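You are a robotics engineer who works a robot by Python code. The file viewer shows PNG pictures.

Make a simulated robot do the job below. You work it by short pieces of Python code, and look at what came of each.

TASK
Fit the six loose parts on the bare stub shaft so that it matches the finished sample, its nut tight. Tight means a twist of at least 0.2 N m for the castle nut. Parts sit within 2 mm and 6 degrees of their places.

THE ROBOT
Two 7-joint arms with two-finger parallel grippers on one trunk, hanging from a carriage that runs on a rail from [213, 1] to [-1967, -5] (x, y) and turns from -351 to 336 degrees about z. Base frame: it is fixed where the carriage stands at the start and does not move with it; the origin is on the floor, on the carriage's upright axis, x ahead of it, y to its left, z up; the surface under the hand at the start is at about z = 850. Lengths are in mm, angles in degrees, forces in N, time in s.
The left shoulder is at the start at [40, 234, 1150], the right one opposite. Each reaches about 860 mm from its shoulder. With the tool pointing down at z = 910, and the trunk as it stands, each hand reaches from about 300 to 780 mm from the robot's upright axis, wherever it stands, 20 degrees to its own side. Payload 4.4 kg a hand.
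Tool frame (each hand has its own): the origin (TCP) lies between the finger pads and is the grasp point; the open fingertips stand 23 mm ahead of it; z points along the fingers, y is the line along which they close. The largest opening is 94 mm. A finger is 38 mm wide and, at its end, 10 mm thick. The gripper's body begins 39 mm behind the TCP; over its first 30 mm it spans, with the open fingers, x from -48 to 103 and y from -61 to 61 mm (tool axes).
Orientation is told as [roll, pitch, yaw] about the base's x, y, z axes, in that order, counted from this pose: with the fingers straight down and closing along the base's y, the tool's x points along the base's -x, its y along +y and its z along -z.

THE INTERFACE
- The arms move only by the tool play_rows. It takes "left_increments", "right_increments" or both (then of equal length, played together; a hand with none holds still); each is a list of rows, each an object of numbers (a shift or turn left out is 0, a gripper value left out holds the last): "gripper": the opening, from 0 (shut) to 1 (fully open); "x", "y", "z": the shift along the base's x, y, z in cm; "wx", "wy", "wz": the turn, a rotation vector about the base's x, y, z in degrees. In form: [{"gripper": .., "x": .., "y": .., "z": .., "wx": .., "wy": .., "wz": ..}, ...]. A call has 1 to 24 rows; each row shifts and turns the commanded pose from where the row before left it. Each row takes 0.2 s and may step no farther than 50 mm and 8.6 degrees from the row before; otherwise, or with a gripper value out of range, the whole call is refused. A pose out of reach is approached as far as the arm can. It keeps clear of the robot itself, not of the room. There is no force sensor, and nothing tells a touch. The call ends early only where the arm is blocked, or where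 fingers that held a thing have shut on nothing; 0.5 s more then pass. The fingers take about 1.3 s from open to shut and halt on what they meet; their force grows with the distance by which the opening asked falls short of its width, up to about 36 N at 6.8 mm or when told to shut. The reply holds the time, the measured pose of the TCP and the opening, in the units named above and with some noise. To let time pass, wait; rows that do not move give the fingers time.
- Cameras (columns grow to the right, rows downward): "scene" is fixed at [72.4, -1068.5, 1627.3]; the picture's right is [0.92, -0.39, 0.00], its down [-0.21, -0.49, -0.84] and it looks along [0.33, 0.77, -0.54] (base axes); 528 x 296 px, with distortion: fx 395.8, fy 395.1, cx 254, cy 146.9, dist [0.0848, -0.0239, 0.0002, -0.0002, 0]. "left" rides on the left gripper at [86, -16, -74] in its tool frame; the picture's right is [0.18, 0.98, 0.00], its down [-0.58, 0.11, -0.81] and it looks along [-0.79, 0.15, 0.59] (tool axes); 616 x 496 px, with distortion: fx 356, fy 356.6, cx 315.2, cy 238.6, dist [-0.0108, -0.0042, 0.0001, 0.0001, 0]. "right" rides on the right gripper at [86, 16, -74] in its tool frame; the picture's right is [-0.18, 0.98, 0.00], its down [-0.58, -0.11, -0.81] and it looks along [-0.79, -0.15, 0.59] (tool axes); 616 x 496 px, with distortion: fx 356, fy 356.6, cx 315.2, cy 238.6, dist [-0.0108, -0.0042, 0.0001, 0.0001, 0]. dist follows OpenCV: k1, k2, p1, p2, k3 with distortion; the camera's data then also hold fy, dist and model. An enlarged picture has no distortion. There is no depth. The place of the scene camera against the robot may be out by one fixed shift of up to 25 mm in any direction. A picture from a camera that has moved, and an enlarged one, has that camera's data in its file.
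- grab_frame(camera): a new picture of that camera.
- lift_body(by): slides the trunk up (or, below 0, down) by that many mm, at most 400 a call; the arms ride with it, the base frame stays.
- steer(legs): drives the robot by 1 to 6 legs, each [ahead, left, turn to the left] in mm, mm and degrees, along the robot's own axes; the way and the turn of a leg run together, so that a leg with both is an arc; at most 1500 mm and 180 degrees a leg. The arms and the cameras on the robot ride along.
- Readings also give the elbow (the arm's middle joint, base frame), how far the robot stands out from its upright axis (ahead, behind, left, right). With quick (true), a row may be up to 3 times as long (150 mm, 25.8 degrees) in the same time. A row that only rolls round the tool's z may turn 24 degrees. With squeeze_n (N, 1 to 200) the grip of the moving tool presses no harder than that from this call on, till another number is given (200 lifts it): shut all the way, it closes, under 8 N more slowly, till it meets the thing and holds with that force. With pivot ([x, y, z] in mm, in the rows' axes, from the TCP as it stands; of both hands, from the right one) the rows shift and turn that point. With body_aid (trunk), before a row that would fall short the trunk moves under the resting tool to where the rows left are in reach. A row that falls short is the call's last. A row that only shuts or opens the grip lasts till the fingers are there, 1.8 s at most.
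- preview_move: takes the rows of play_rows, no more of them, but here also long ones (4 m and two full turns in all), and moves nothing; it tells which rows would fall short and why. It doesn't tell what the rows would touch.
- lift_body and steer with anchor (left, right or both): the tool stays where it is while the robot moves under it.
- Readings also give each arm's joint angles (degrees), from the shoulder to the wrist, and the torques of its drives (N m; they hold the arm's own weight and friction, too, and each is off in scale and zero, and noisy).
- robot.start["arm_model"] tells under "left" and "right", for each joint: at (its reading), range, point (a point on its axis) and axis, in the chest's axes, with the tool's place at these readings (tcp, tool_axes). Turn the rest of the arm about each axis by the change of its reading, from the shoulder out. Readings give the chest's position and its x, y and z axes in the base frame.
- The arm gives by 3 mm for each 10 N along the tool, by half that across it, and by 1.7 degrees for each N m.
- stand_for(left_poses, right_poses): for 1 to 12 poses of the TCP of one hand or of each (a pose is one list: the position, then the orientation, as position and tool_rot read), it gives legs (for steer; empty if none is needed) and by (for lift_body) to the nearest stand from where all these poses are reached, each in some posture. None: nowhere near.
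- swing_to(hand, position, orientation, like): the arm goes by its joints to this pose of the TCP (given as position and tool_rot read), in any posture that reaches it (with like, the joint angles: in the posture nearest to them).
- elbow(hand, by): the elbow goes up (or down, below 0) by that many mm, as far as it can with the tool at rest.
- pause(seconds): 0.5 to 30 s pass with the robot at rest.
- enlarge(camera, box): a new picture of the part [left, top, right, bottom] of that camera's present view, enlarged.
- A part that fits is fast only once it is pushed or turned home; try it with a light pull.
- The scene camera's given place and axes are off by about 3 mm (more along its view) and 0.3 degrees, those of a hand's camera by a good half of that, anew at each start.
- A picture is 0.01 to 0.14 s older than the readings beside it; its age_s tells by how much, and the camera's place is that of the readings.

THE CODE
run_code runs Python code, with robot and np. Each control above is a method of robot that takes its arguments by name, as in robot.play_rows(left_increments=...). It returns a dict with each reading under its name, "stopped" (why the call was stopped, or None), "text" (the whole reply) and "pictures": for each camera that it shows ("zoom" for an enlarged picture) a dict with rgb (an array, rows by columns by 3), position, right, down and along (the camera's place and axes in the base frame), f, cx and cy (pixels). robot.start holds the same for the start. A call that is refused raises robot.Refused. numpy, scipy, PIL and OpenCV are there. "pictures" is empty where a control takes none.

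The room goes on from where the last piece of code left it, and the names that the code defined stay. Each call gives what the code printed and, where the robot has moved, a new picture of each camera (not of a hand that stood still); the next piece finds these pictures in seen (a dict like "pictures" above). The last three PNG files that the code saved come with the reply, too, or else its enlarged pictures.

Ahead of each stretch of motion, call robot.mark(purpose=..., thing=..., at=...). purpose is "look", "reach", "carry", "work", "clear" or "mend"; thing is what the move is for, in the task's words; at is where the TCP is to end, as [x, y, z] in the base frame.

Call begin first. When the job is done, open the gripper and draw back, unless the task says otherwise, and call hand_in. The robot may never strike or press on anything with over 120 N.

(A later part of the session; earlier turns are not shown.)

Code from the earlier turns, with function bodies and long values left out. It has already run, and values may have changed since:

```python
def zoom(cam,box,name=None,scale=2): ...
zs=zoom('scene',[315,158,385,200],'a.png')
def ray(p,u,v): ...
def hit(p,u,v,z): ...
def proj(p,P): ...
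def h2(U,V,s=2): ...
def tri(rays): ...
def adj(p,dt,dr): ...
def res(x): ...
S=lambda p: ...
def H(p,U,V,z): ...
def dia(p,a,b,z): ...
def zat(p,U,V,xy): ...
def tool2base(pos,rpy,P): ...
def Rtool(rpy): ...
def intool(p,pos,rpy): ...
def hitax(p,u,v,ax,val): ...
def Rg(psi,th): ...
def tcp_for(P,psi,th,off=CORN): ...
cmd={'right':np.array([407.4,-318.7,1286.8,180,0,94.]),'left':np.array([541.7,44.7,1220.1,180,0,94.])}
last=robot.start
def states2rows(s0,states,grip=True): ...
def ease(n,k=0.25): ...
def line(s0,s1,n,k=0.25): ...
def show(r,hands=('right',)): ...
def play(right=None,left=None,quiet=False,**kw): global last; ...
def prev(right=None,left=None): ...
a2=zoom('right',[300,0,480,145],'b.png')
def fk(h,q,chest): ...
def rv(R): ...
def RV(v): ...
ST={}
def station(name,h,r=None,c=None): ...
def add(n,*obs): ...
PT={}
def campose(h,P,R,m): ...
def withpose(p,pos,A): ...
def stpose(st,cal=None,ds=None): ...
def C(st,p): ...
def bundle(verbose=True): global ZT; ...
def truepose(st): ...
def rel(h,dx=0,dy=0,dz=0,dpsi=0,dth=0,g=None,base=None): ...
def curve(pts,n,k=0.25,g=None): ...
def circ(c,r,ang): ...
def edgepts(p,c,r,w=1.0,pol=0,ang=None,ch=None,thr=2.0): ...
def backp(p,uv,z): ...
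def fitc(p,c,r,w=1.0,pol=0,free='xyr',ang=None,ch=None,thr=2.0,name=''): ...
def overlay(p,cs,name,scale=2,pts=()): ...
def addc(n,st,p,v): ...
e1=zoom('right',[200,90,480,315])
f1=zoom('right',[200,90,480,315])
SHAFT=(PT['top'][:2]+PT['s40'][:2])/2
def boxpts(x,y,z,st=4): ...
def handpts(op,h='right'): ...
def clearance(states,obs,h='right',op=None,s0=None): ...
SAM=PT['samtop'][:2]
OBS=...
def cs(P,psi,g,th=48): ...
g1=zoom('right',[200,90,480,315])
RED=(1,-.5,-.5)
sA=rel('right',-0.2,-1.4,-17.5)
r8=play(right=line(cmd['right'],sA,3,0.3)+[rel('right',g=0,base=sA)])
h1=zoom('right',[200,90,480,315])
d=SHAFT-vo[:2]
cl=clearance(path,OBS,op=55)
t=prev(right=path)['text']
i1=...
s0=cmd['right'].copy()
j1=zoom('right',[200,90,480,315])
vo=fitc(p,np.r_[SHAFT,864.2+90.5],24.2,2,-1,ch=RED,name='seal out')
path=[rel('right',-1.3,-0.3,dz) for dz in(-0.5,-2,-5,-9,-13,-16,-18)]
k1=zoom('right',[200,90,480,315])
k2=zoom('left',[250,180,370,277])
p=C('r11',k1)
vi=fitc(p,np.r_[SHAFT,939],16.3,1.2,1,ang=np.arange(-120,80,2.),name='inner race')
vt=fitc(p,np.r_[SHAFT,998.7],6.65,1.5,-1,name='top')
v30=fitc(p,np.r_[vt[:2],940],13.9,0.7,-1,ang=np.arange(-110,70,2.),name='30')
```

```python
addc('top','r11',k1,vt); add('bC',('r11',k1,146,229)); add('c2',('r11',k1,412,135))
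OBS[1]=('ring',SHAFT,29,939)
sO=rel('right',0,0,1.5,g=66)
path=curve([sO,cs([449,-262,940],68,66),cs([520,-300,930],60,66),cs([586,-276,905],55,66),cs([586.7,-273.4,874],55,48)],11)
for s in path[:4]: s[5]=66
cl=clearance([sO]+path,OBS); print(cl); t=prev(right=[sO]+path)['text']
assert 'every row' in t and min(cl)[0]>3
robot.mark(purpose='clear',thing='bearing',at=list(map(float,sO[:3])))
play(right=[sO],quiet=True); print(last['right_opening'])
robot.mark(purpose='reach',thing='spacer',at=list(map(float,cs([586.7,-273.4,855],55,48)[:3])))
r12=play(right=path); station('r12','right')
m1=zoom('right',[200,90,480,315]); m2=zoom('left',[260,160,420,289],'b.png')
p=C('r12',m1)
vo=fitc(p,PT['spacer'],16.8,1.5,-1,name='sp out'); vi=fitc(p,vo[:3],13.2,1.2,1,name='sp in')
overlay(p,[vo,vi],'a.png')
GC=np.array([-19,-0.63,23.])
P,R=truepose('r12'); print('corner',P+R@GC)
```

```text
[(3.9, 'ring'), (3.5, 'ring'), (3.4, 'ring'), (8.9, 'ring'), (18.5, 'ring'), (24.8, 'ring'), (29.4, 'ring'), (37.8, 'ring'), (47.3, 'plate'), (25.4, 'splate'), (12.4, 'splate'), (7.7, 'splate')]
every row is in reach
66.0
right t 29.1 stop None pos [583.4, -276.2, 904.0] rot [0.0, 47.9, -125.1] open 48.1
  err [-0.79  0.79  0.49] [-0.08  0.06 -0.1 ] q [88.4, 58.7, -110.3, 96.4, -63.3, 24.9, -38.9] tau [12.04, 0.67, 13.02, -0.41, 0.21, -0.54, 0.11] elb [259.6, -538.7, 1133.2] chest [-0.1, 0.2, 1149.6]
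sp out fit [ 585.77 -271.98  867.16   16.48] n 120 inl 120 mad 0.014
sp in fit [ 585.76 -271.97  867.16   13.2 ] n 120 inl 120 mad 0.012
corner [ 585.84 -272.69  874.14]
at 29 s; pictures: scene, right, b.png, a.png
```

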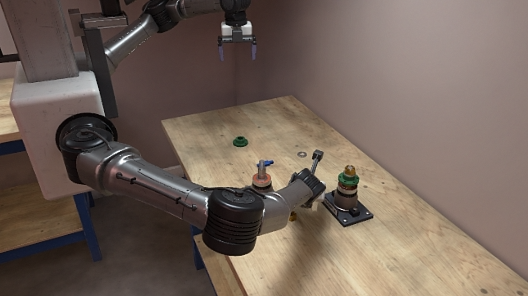

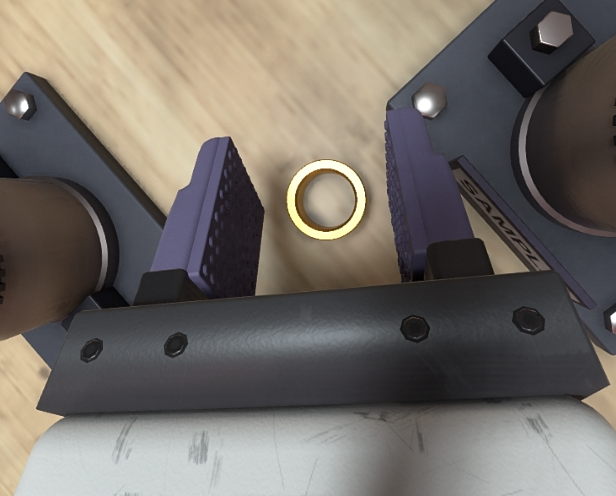

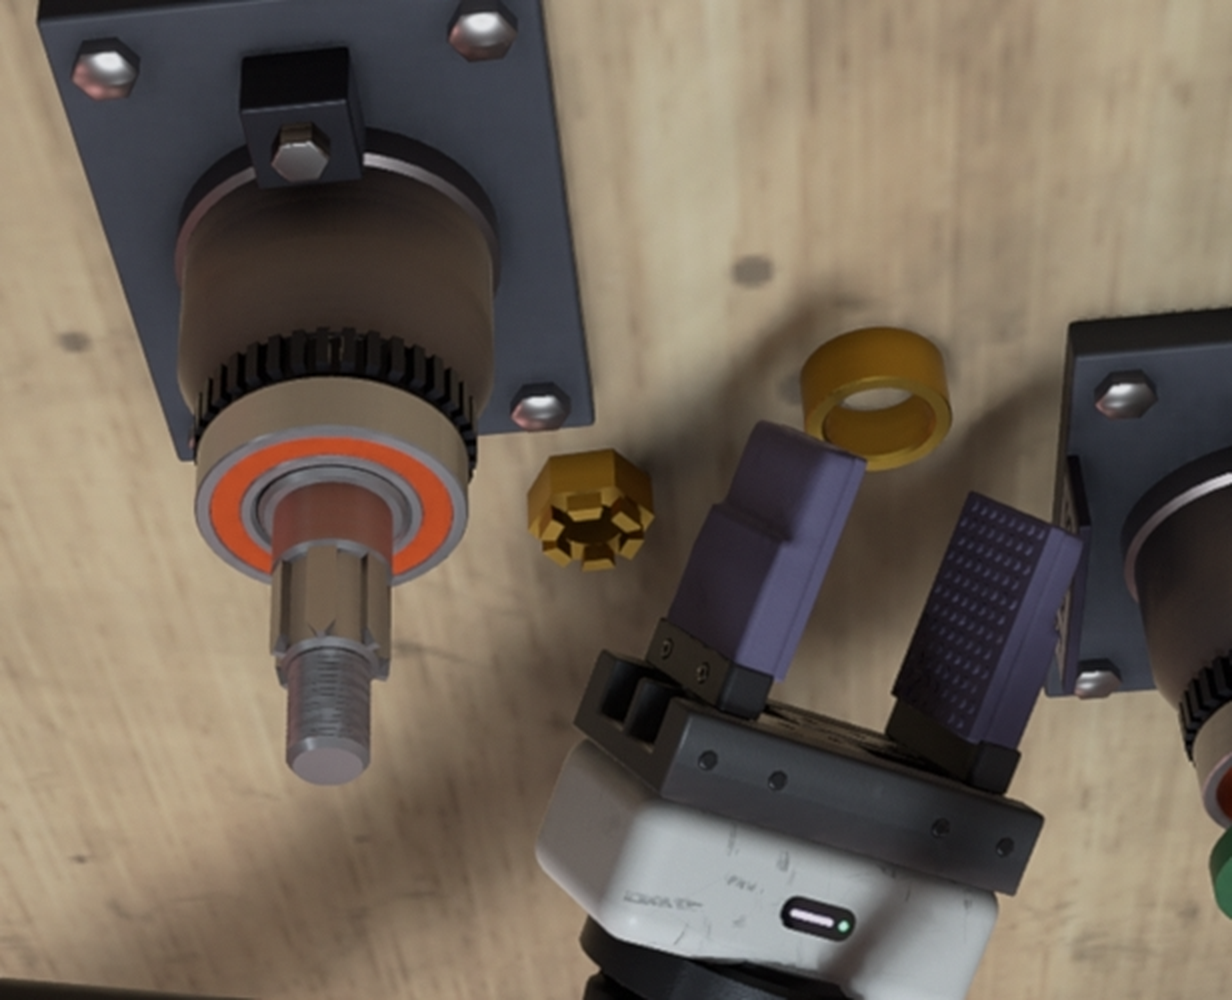

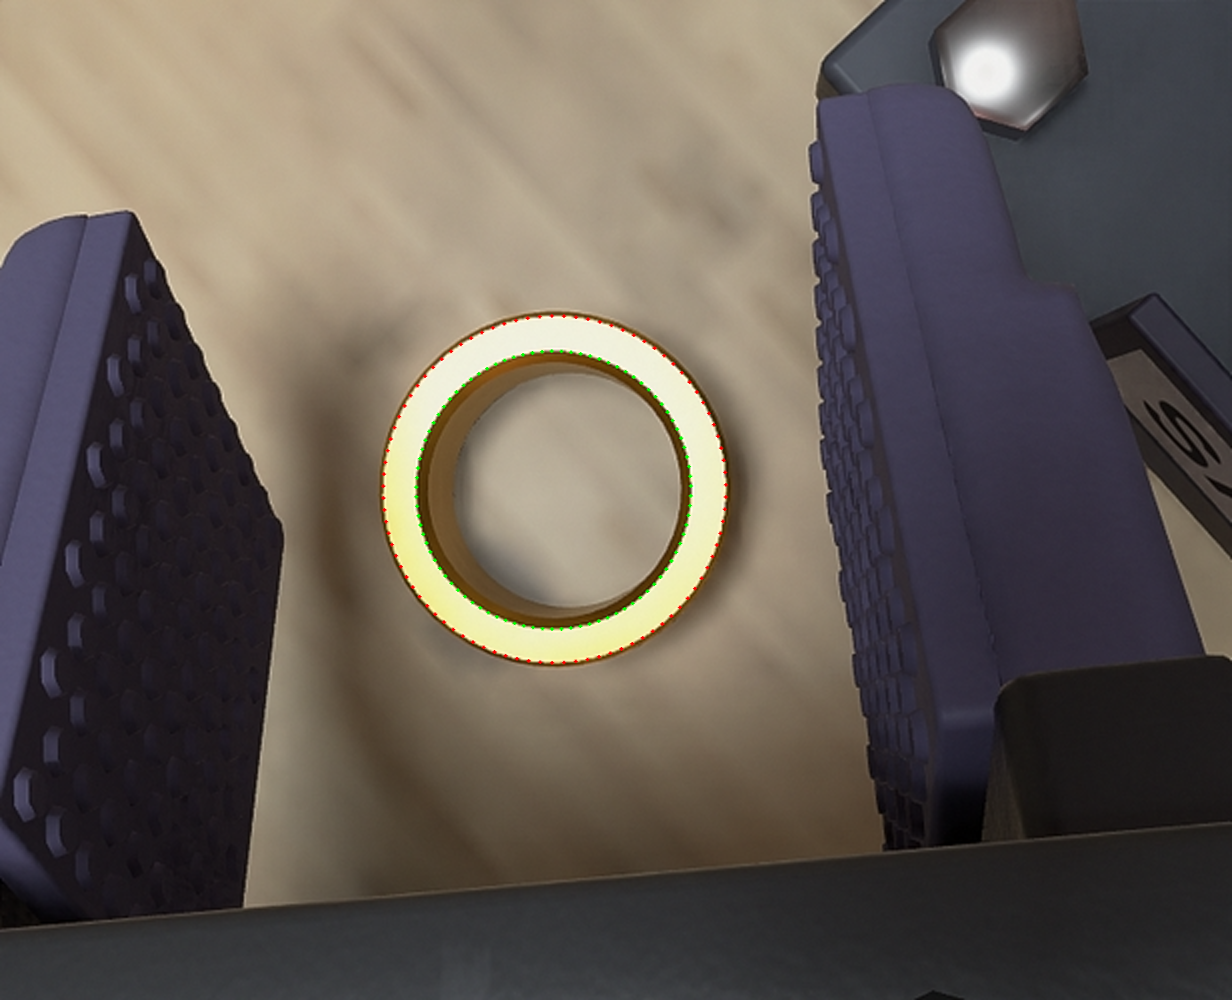

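```python
addc('spacer','r12',m1,vo)
sA=rel('right',0,0.5,-19.5)
r13=play(right=line(cmd['right'],sA,3,0.3)+[rel('right',g=0,base=sA)]); station('r13','right')
n1=zoom('right',[200,90,480,315]); p=C('r13',n1)
vo=fitc(p,PT['spacer'],16.5,2,-1,name='sp out')
assert 30<r13['right_opening']<36
d=SHAFT-vo[:2]; s0=cmd['right'].copy()
path=curve([s0,rel('right',0,0,165),rel('right',d[0]*.8,d[1]*.8,168),rel('right',d[0],d[1],153)],12)
robot.mark(purpose='carry',thing='spacer onto the stub shaft',at=list(map(float,rel('right',d[0],d[1],88)[:3])))
cl=clearance(path,OBS,op=34); print(cl); t=prev(right=path)['text']
if 'every row' in t and min(cl)[0]>4:
    r14=play(right=path); station('r14','right')
    o1=zoom('right',[200,90,480,315]); o2=zoom('left',[250,195,370,292],'b.png')
    p=C('r14',o1)
    vo=fitc(p,np.r_[SHAFT,867.2+153],16.5,2,-1,name='sp out')
    vt=fitc(p,np.r_[SHAFT,998.7],6.65,1.5,-1,name='top')
    overlay(p,[vo,vt],'a.png')
```

```text
right t 30.7 stop None pos [582.8, -276.7, 882.4] rot [0.0, 47.9, -125.1] open 33.0
  err [-1.39 -0.21 -1.61] [-0.08  0.06 -0.1 ] q [85.5, 58.0, -109.6, 95.2, -62.9, 23.5, -40.9] tau [11.9, 2.19, 12.66, -0.3, 0.25, -0.52, 0.06] elb [259.2, -536.4, 1122.7] chest [0.1, 0.1, 1149.6]
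sp out fit [ 586.08 -271.82  867.16   16.53] n 120 inl 120 mad 0.011
[(6.1, 'splate'), (10.8, 'splate'), (21.0, 'splate'), (32.1, 'sample'), (39.1, 'sample'), (54.3, 'sample'), (69.4, 'sample'), (49.4, 'thr'), (27.2, 'thr'), (17.6, 'thr'), (12.2, 'thr'), (11.1, 'thr')]
every row is in reach
right t 33.5 stop None pos [469.5, -203.7, 1035.4] rot [-0.2, 47.8, -125.3] open 33.0
  err [ 1.19  0.89 -1.61] [-0.09  0.22 -0.15] q [112.9, 65.3, -118.1, 127.7, -93.7, 31.1, 9.2] tau [9.04, -6.47, 12.63, -1.47, 0.12, -0.7, -0.02] elb [214.0, -564.2, 1208.7] chest [-0.1, 0.2, 1149.3]
sp out fit [ 471.74 -199.62 1020.2    16.5 ] n 120 inl 120 mad 0.013
top fit [ 469.8  -198.52  998.7     6.6 ] n 120 inl 120 mad 0.014
at 34 s; pictures: scene, right, b.png, a.png
```

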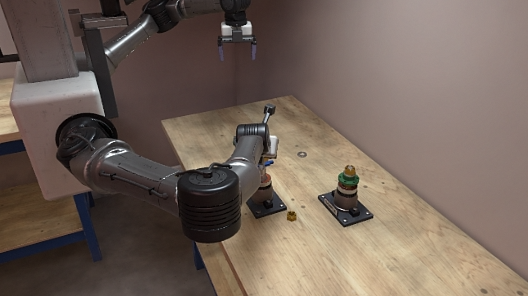

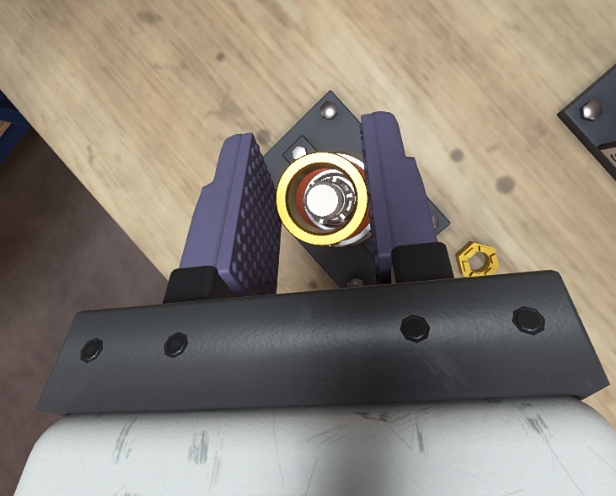

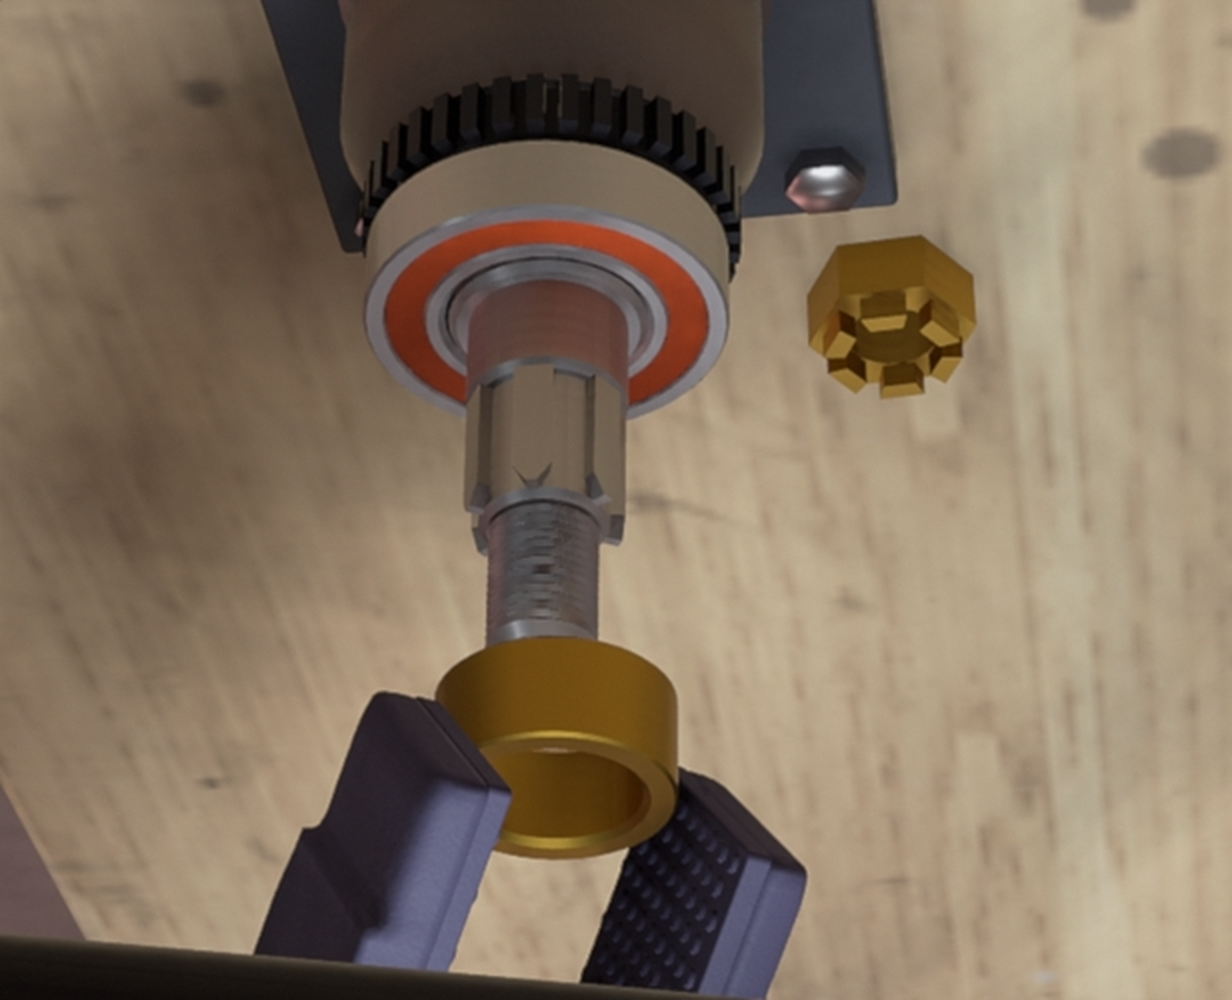

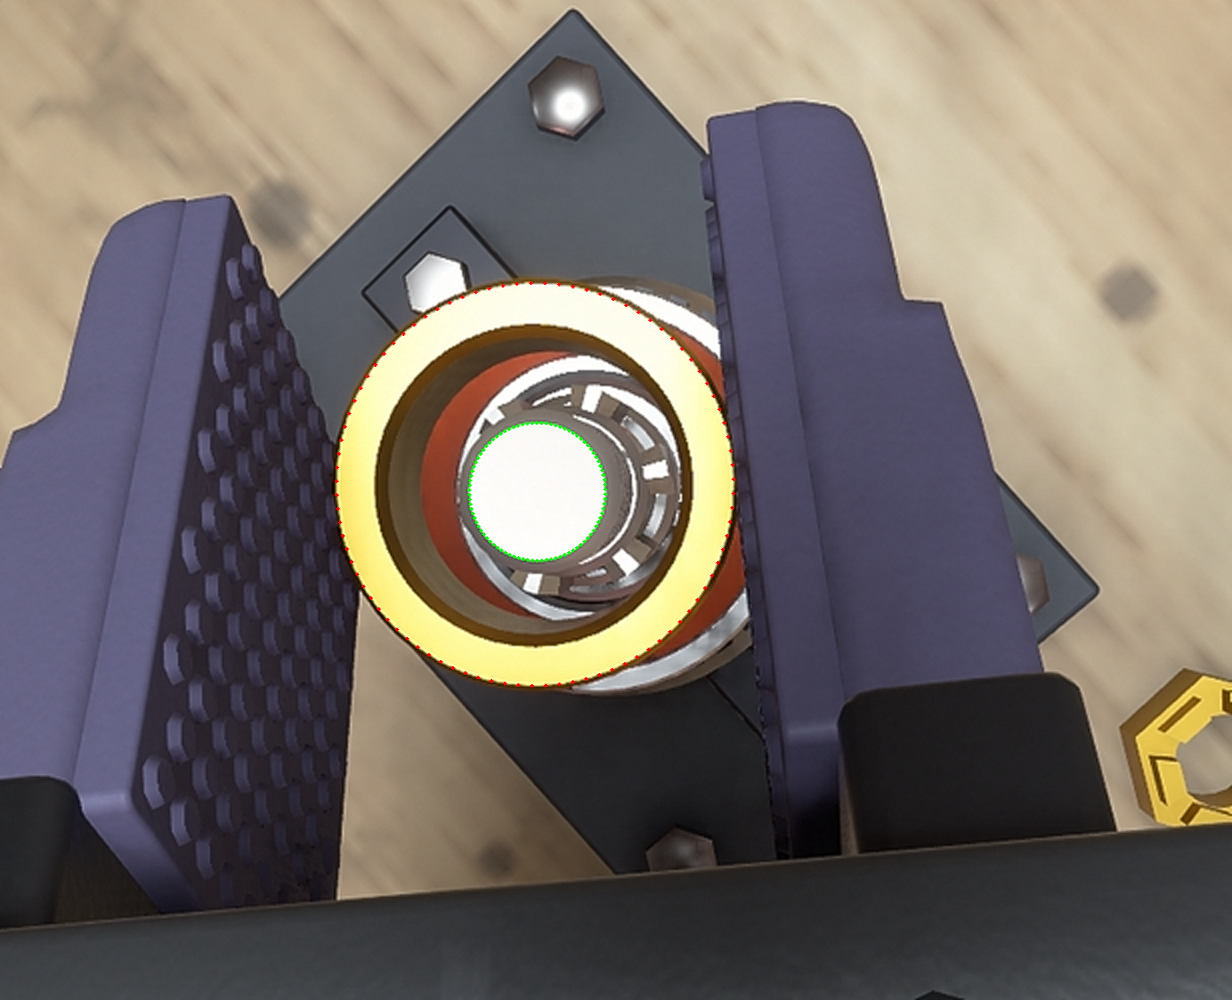

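```python
addc('top','r14',o1,vt); add('c2',('r14',o1,433,285)); add('K3',('r14',o1,1128,291)); o3=zoom('right',[430,220,530,300],'c.png')
add('t1',('r11',k1,545,648),('r1',a2,574,22),('r6',f1,552,665),('r5',e1,574,622))
add('t2',('r11',k1,642,500),('r6',f1,617,471),('r5',e1,627,460),('r10',j1,634,509))
add('t3',('r11',k1,560,340),('r6',f1,482,320))
bundle(False)
SHAFT=(PT['top'][:2]+PT['s40'][:2])/2
for n in('t1','t2','t3'): v=PT[n][:2]-SHAFT; print(PT[n],np.hypot(*v),np.degrees(np.arctan2(v[1],v[0])))
print(PT['top'])
s0=cmd['right'].copy()
r15=play(right=curve([s0,rel('right',-1.6,0.9,-8),rel('right',-1.6,0.9,-26.5)],4,0.35)); station('r15','right')
q1=zoom('right',[240,130,415,271]); q2=zoom('left',[250,195,370,292],'b.png')
p=C('r15',q1)
vo=fitc(p,np.r_[SHAFT,867.2+126.5],16.5,2,-1,name='sp out')
vt=fitc(p,np.r_[SHAFT,998.7],6.65,1.5,-1,name='top')
overlay(p,[vo,vt],'a.png')
```

```text
cost 23.839718145349217 n 124 ZT 852.0818729262311 1.2086755287506268
{'s': array([ 7.58, 11.34,  7.02,  0.67,  0.08, -0.1 ]), 'right': array([-0.25, -0.58,  1.19,  0.06, -0.09,  0.06]), 'left': array([-0.58, -1.4 ,  0.52, -0.01, -0.12, -0.05])}
sd [2.36 2.3  2.32 0.1  0.1  0.11 0.68 0.44 0.97 0.09 0.09 0.1  1.03 1.01
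 1.19 0.11 0.13 0.12]
[ 470.32 -210.24  975.7 ] 10.546094273035365 -89.86885661224238
[ 479.35 -204.88  973.52] 10.437444435107457 -29.790223560707958
[ 479.25 -193.94  972.41] 10.646539285224527 32.73398819584048
[ 470.29 -199.65  998.61]
right t 34.7 stop None pos [468.4, -202.4, 1010.2] rot [-0.1, 47.8, -125.3] open 33.0
  err [ 1.69  1.29 -0.31] [-0.12  0.17 -0.23] q [110.5, 64.7, -120.4, 127.8, -99.5, 28.1, 12.2] tau [9.16, -4.54, 12.27, -0.71, -0.01, -0.64, 0.11] elb [217.2, -562.6, 1200.7] chest [0.0, 0.2, 1150.1]
sp out fit [ 470.4  -198.57  993.7    16.54] n 120 inl 120 mad 0.011
top fit [ 470.42 -199.31  998.7     6.58] n 120 inl 120 mad 0.014
at 35 s; pictures: scene, right, c.png, b.png, a.png
```

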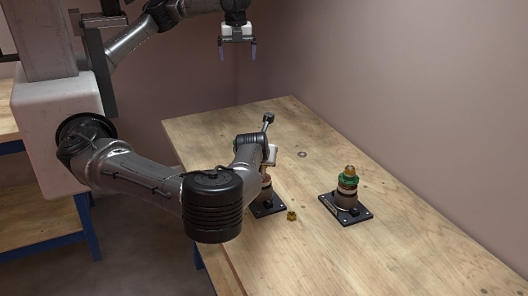

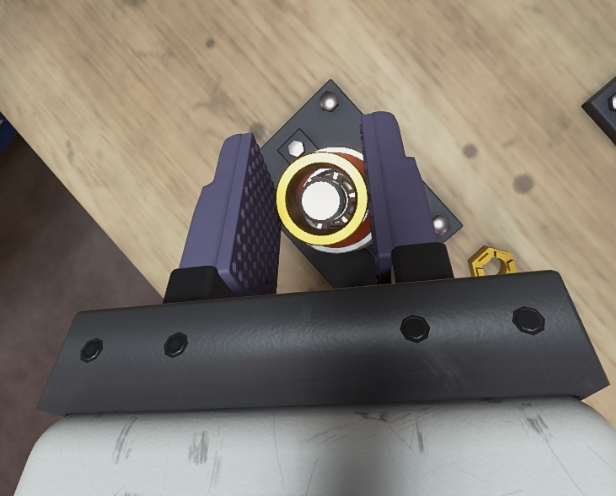

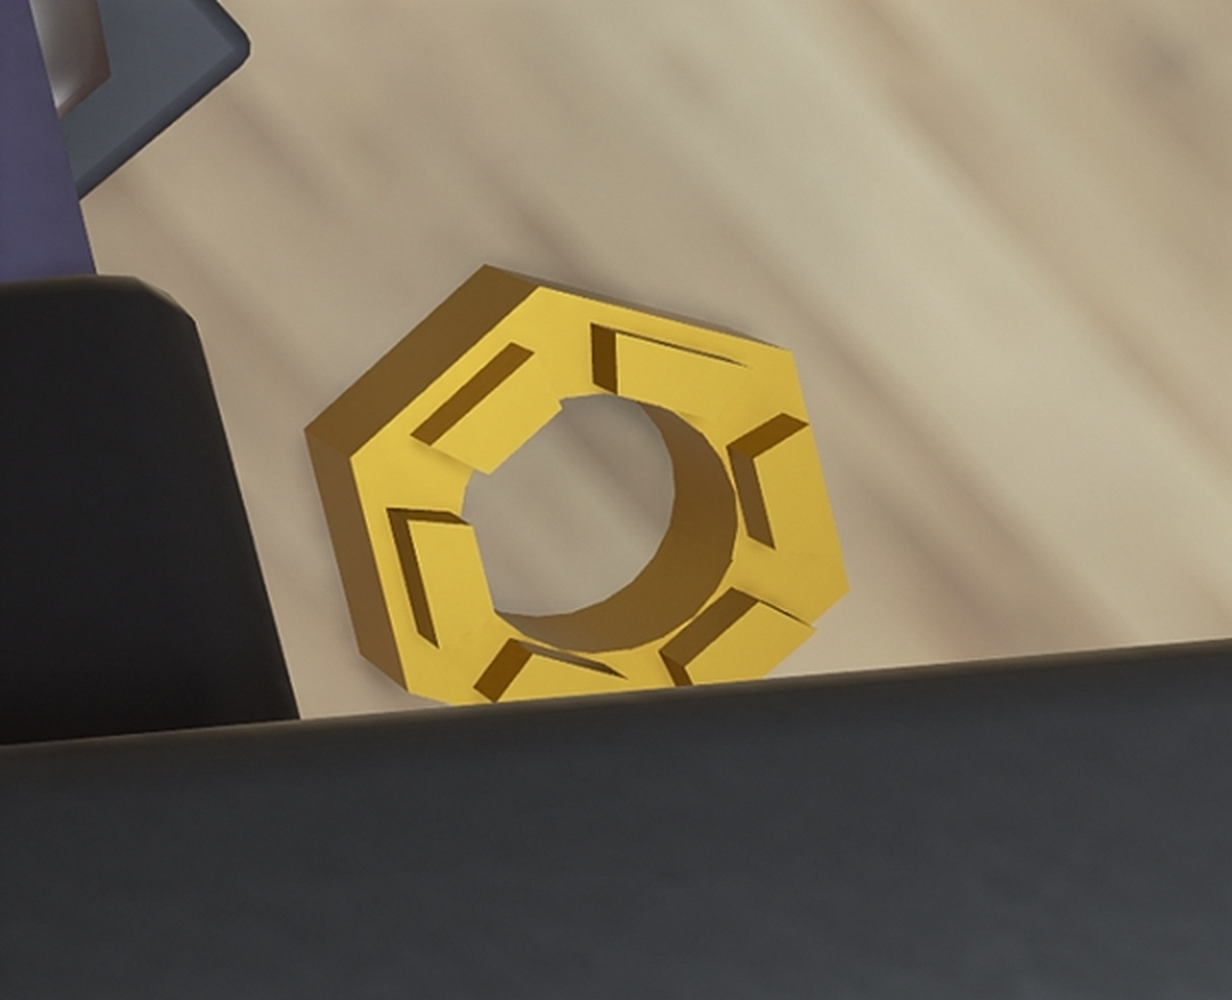

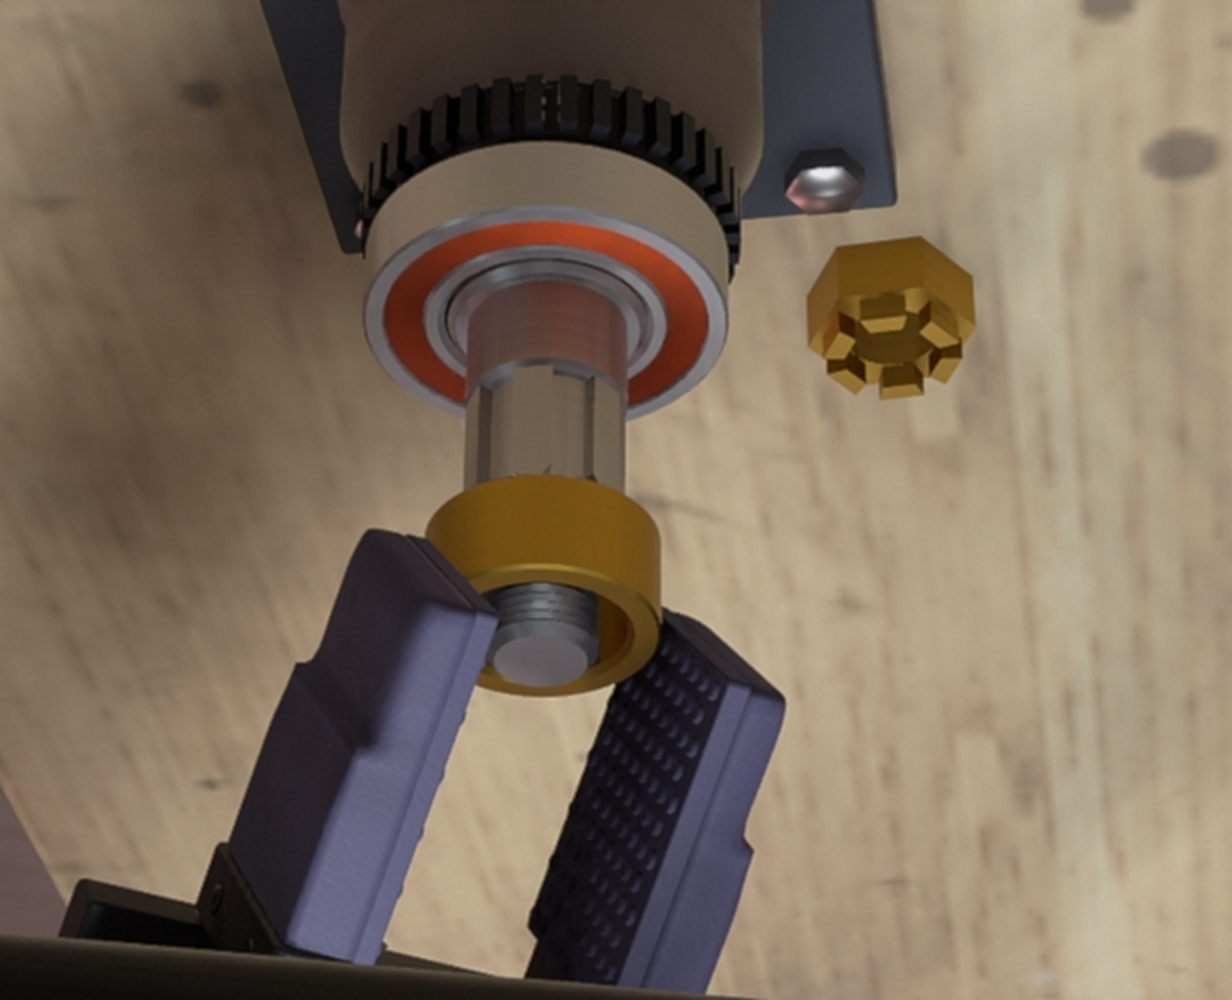

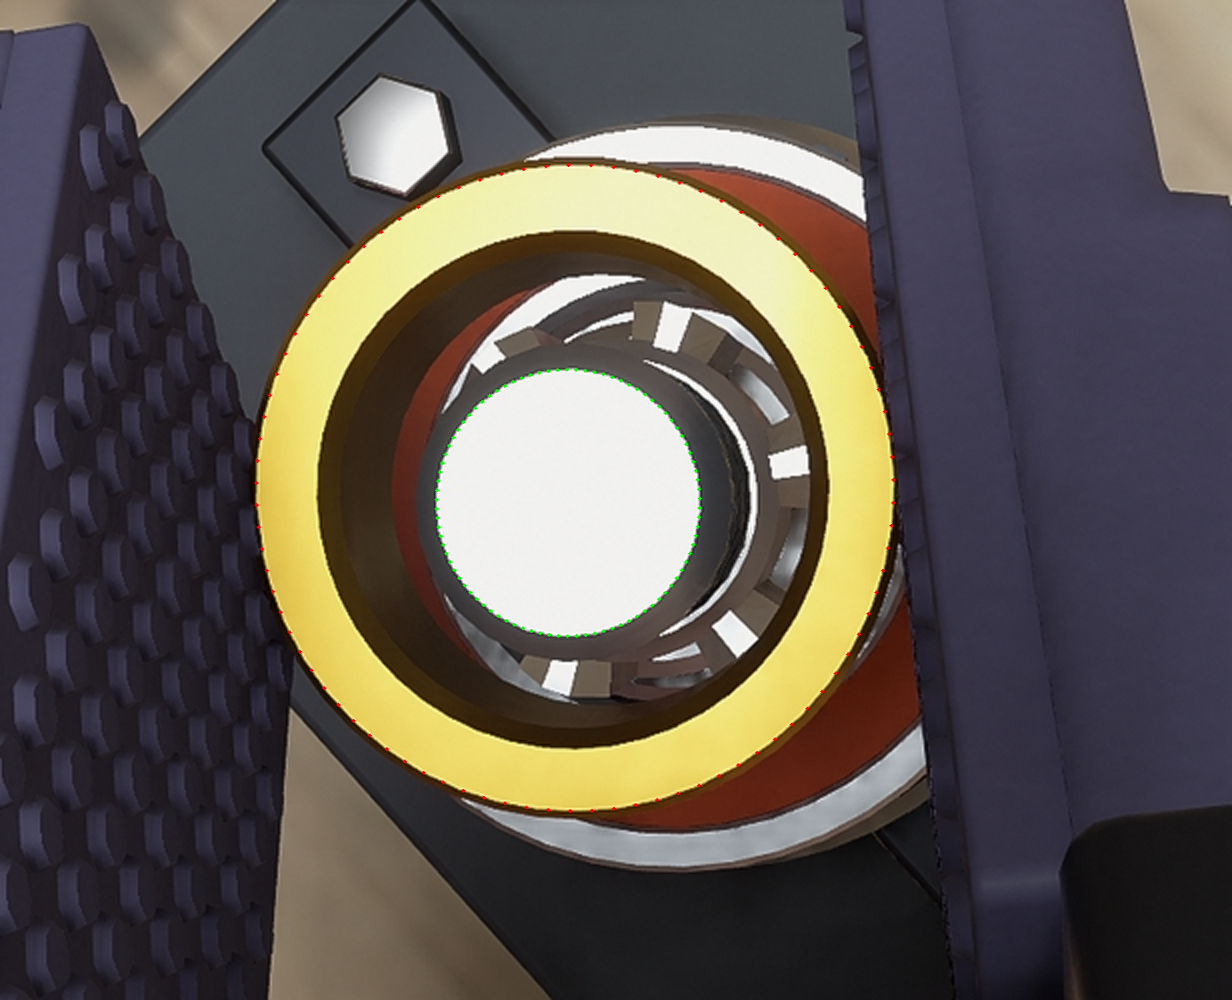

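```python
addc('top','r15',q1,vt)
for uv in((673,327),(788,463),(735,636),(560,677)):
    v=H(p,*uv,975.7)[:2]-vt[:2]; print(np.hypot(*v),np.degrees(np.arctan2(v[1],v[0])))
r16=play(right=[rel('right',0,-0.7,dz) for dz in(-0.7,-2.5,-5,-9)]); station('r16','right')
u1=zoom('right',[240,130,415,271]); p=C('r16',u1)
vt=fitc(p,np.r_[SHAFT,998.7],6.65,1.5,-1,name='top')
lag=(6.6/vt[3]-1)*(p['position'][2]-998.7)+ST['r16'][1][2]-cmd['right'][2]; print('lag',lag)
if lag<2:
    r17=play(right=line(cmd['right'],rel('right',0,0,-31),6,0.35)); station('r17','right')
    u1=zoom('right',[200,90,480,315],'a.png'); u2=zoom('left',[250,180,370,277])
    overlay(C('l1',u2),[np.r_[SHAFT,940.5,17],np.r_[SHAFT,955.1,16.5],np.r_[PT['top'],6.6]],'b.png')
```

```text
10.553219506715253 29.380184834596612
10.286673196560276 -30.02678753877695
10.590453290280111 -90.31395092095075
10.88989935957048 -149.63280925341942
right t 35.8 stop None pos [467.6, -204.7, 1001.0] rot [-0.2, 47.8, -125.3] open 33.0
  err [ 0.89 -0.31 -0.51] [-0.09  0.22 -0.15] q [109.2, 64.8, -120.6, 127.7, -101.2, 27.3, 12.7] tau [9.3, -5.17, 12.22, -0.66, 0.05, -0.53, 0.07] elb [219.0, -561.1, 1195.0] chest [0.0, 0.3, 1150.1]
top fit [ 470.44 -199.62  998.7     6.54] n 120 inl 120 mad 0.013
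lag 0.5144447866487099
right t 37.4 stop None pos [467.2, -204.1, 971.1] rot [0.0, 48.1, -125.0] open 33.0
  err [0.49 0.29 0.59] [ 0.08 -0.06 -0.  ] q [104.4, 64.4, -120.5, 127.0, -108.0, 25.0, 15.7] tau [8.14, -3.62, 9.84, -0.16, 0.25, -0.27, 0.02] elb [224.6, -556.3, 1179.3] chest [0.5, -0.8, 1149.8]
at 37 s; pictures: scene, right, a.png, b.png
```

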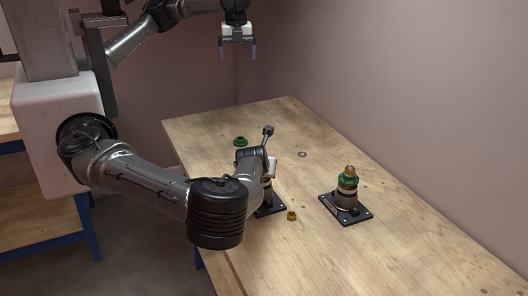

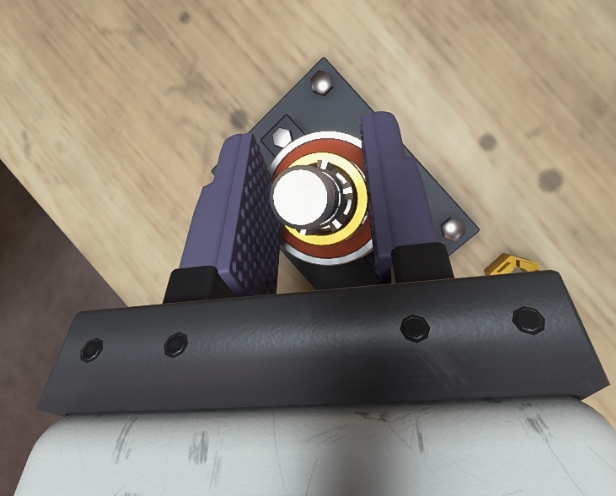

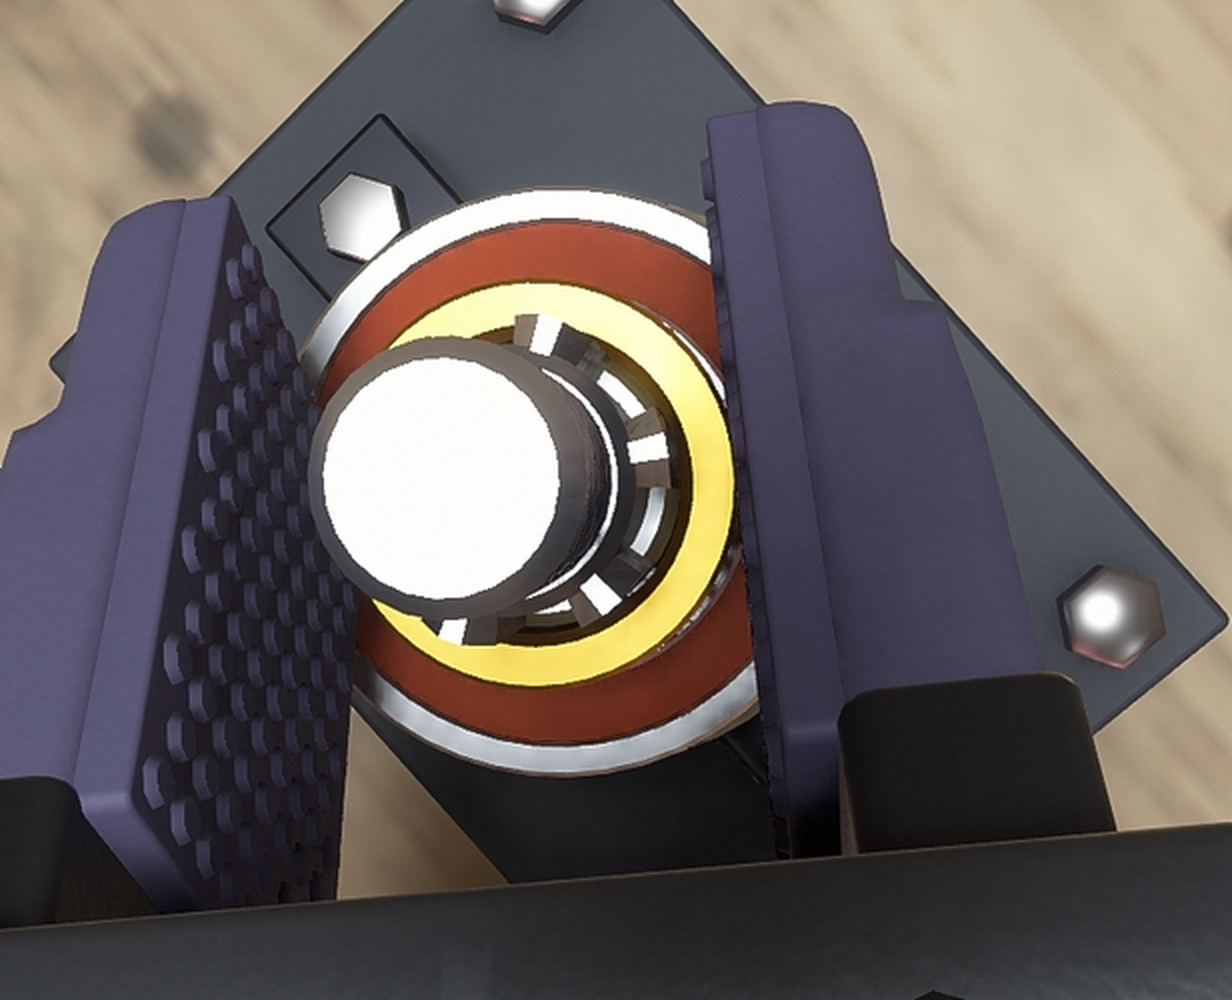

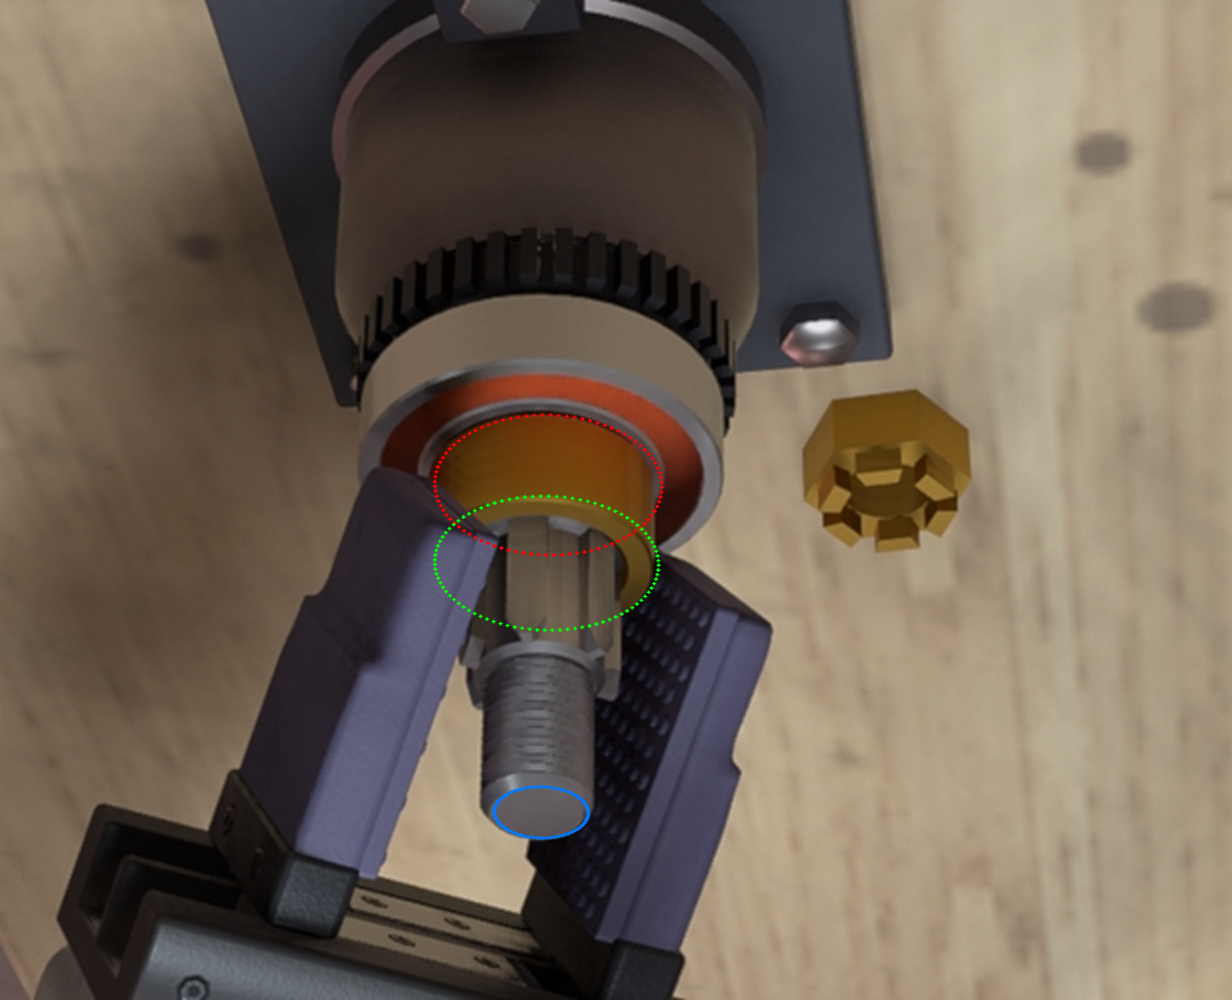

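```python
v1=zoom('scene',[205,122,275,162],'a.png')
p=C('r14',o3)
V=np.array([H(p,*uv,865) for uv in((539,287),(792,351),(849,589),(351,457),(408,692))]); print(V)
NUT=(V[1]+V[4]+V[2]+V[3])[:2]/4; print(NUT,[(round(np.hypot(*(v[:2]-NUT)),2),round(np.degrees(np.arctan2(*(v[:2]-NUT)[::-1])),1)) for v in V])
print(H(p,486,265,852),H(p,304,431,852),H(p,358,651,852))
overlay(C('s',zs),[np.r_[SAM,956,29],np.r_[SAM,963.5,29],np.r_[SAM,963.5,17],np.r_[SAM,977.5,16.5],np.r_[SAM,981,16],np.r_[SAM,998.7,6.6]],'b.png')
print(PT['samtop'],PT['h1'],PT['washer'])
```

```text
[[ 523.15 -291.86  865.  ]
 [ 531.83 -304.81  865.  ]
 [ 524.88 -318.64  865.  ]
 [ 507.79 -292.76  865.  ]
 [ 500.75 -306.61  865.  ]]
[ 516.31 -305.71] [(np.float64(15.44), np.float64(63.7)), (np.float64(15.54), np.float64(3.3)), (np.float64(15.51), np.float64(-56.5)), (np.float64(15.5), np.float64(123.4)), (np.float64(15.59), np.float64(-176.7))]
[ 523.39 -292.28  852.  ] [ 507.75 -293.23  852.  ] [ 500.89 -306.81  852.  ]
[ 680.37 -329.06  999.45] [ 680.42 -352.81  964.71] [708.2  -25.05 856.25]
at 37 s; pictures: a.png, b.png
```

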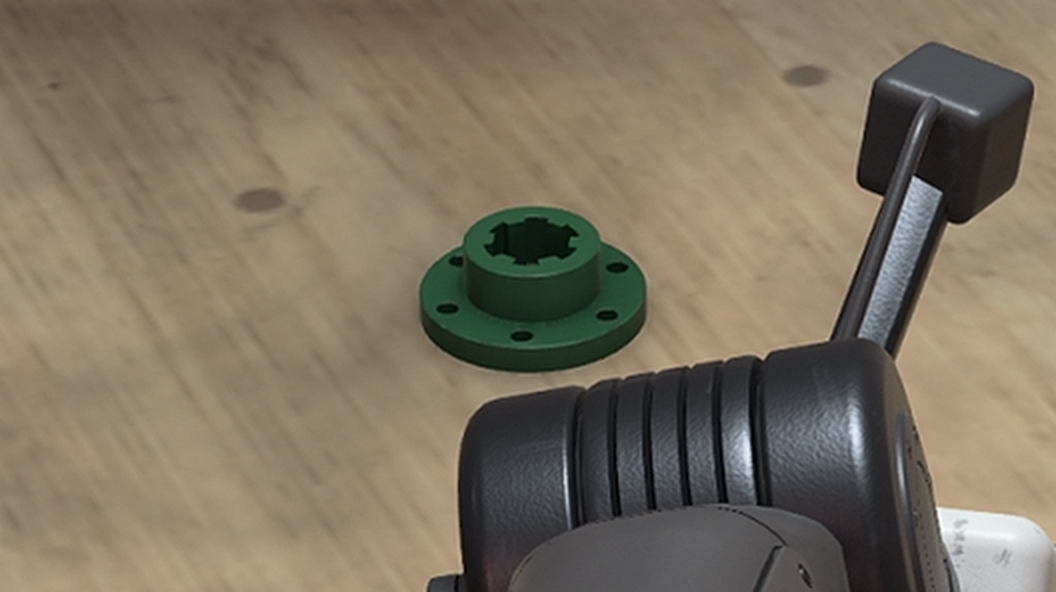

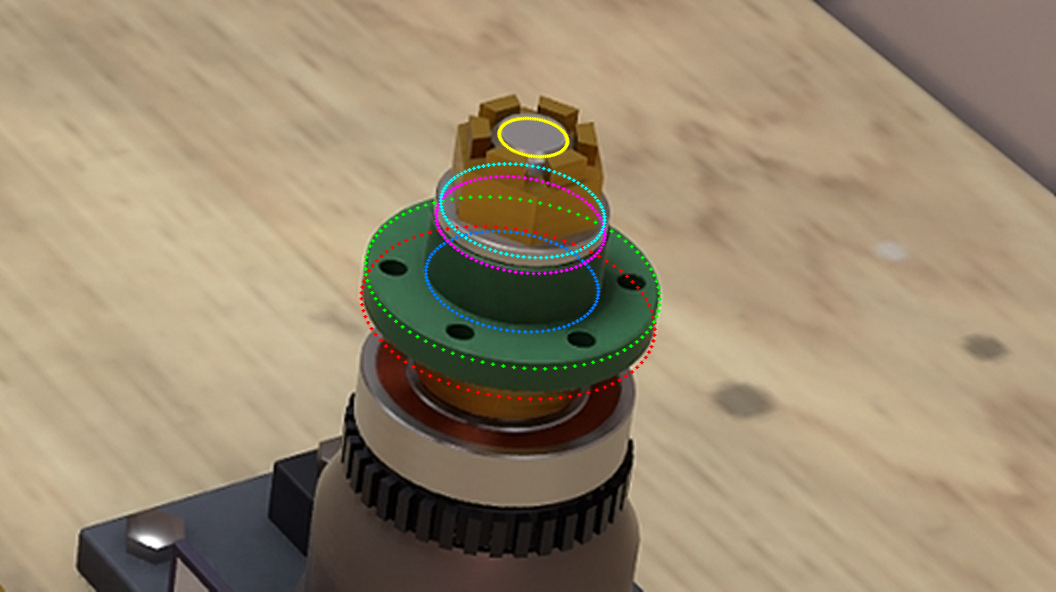

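```python
p=C('s',v1)
Hh=np.array([H(p,*uv,860) for uv in((521,336),(607,315),(617,267),(447,309))]); HUB=(Hh[2]+Hh[3])[:2]/2
print(HUB,[(round(np.hypot(*(v[:2]-HUB)),2),round(np.degrees(np.arctan2(*(v[:2]-HUB)[::-1])),1)) for v in Hh],zat(p,531,241,HUB))
OBS[2]=('spacer',SHAFT,17,956)
sO=rel('right',0,0,1.2,g=46)
WAIT=np.array([335,-400,1100,205,0,40.])
pr=curve([sO,rel('right',-38,-54,14,g=46),[385,-330,1040,110,28,46],WAIT],24,0.12)
for s in pr[:5]: s[5]=46
PSL=-50
pl=line(cmd['left'],cs([*HUB,905],PSL,48),24,0.2)
for h,pp in(('right',pr),('left',pl)): print(max(np.linalg.norm([r['wx'],r['wy'],r['wz']]) for r in states2rows(cmd[h],pp)))
print(clearance([sO]+pr,OBS)); prev(right=pr,left=pl)
prev(left=pl[3::4]+[cs([*HUB,862],PSL,48),cs([*HUB,950],PSL,48),cs([480,-100,1020],-75,48)]);
```

```text
[534.78 139.29] [(np.float64(23.49), np.float64(-118.7)), (np.float64(23.51), np.float64(-58.2)), (np.float64(23.69), np.float64(2.0)), (np.float64(23.69), np.float64(-178.0))] (np.float64(873.9301394327607), np.float64(0.038770482550111444))
7.803572335772959
6.384503412085823
[(2.4, 'ring'), (3.9, 'ring'), (7.0, 'ring'), (13.8, 'spl'), (30.3, 'spl'), (46.0, 'spl'), (57.8, 'thr'), (66.8, 'thr'), (75.5, 'thr'), (84.3, 'thr'), (93.6, 'thr'), (103.4, 'thr'), (113.7, 'thr'), (124.5, 'thr'), (135.6, 'thr'), (145.5, 'thr'), (153.1, 'thr'), (160.1, 'thr'), (167.4, 'thr'), (175.1, 'thr'), (183.2, 'thr'), (191.7, 'thr'), (200.7, 'thr'), (209.0, 'thr'), (214.3, 'thr')]
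every row is in reach
every row is in reach
at 37 s; pictures: scene
```

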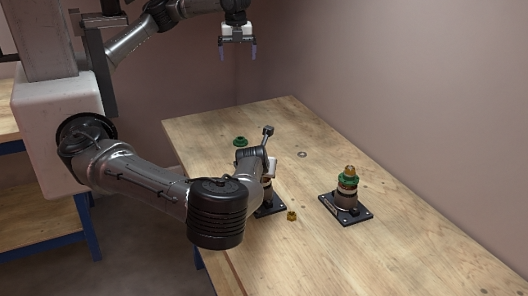

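```python
PSL=-30
pl=line(cmd['left'],cs([*HUB,888],PSL,48),24,0.2)
t=prev(left=pl[5::6]+[cs([*HUB,862],PSL,48),cs([*HUB,950],PSL,48),cs([*SHAFT,1020],-62,48),cs([*SHAFT,960],-62,48)])['text']
assert 'every row' in t
robot.mark(purpose='clear',thing='spacer',at=list(map(float,WAIT[:3])))
play(right=[sO],quiet=True); print(last['right_opening'])
u3=zoom('left',[260,190,360,270])
robot.mark(purpose='reach',thing='hub (green splined flange)',at=list(map(float,cs([*HUB,862],PSL,48)[:3])))
r18=play(right=pr,left=pl); station('r18','right'); station('l18','left')
w1=zoom('left',[170,90,450,315],'a.png'); w2=zoom('scene',[225,155,305,203],'b.png'); w3=zoom('scene',[205,112,275,152],'c.png')
```

```text
every row is in reach
45.9
right t 43.5 stop None pos [335.0, -399.3, 1099.3] rot [0.0, 0.1, 25.0] open 39.9
  err [ 0.   0.7 -0.7] [-0.04  0.09  0.  ] q [121.0, 85.2, -101.0, 129.8, -74.9, 103.6, -158.9] tau [5.43, -11.54, 10.96, -2.16, 0.21, -0.02, 0.0] elb [94.7, -604.1, 1177.6] chest [-0.1, 0.0, 1151.9]
left t 43.5 stop None pos [532.3, 142.3, 916.6] rot [-0.4, 47.7, 149.8] open 48.0
  err [ 1.31  0.82 -0.91] [0.38 0.12 0.1 ] q [87.4, 47.5, -109.0, 119.5, 30.9, -45.2, -110.1] tau [18.46, -1.24, 8.58, 0.85, -0.71, 0.35, 0.17] elb [313.2, 492.7, 1128.7] chest [-0.1, 0.0, 1151.9]
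at 43 s; pictures: scene, right, left, a.png, b.png, c.png
```

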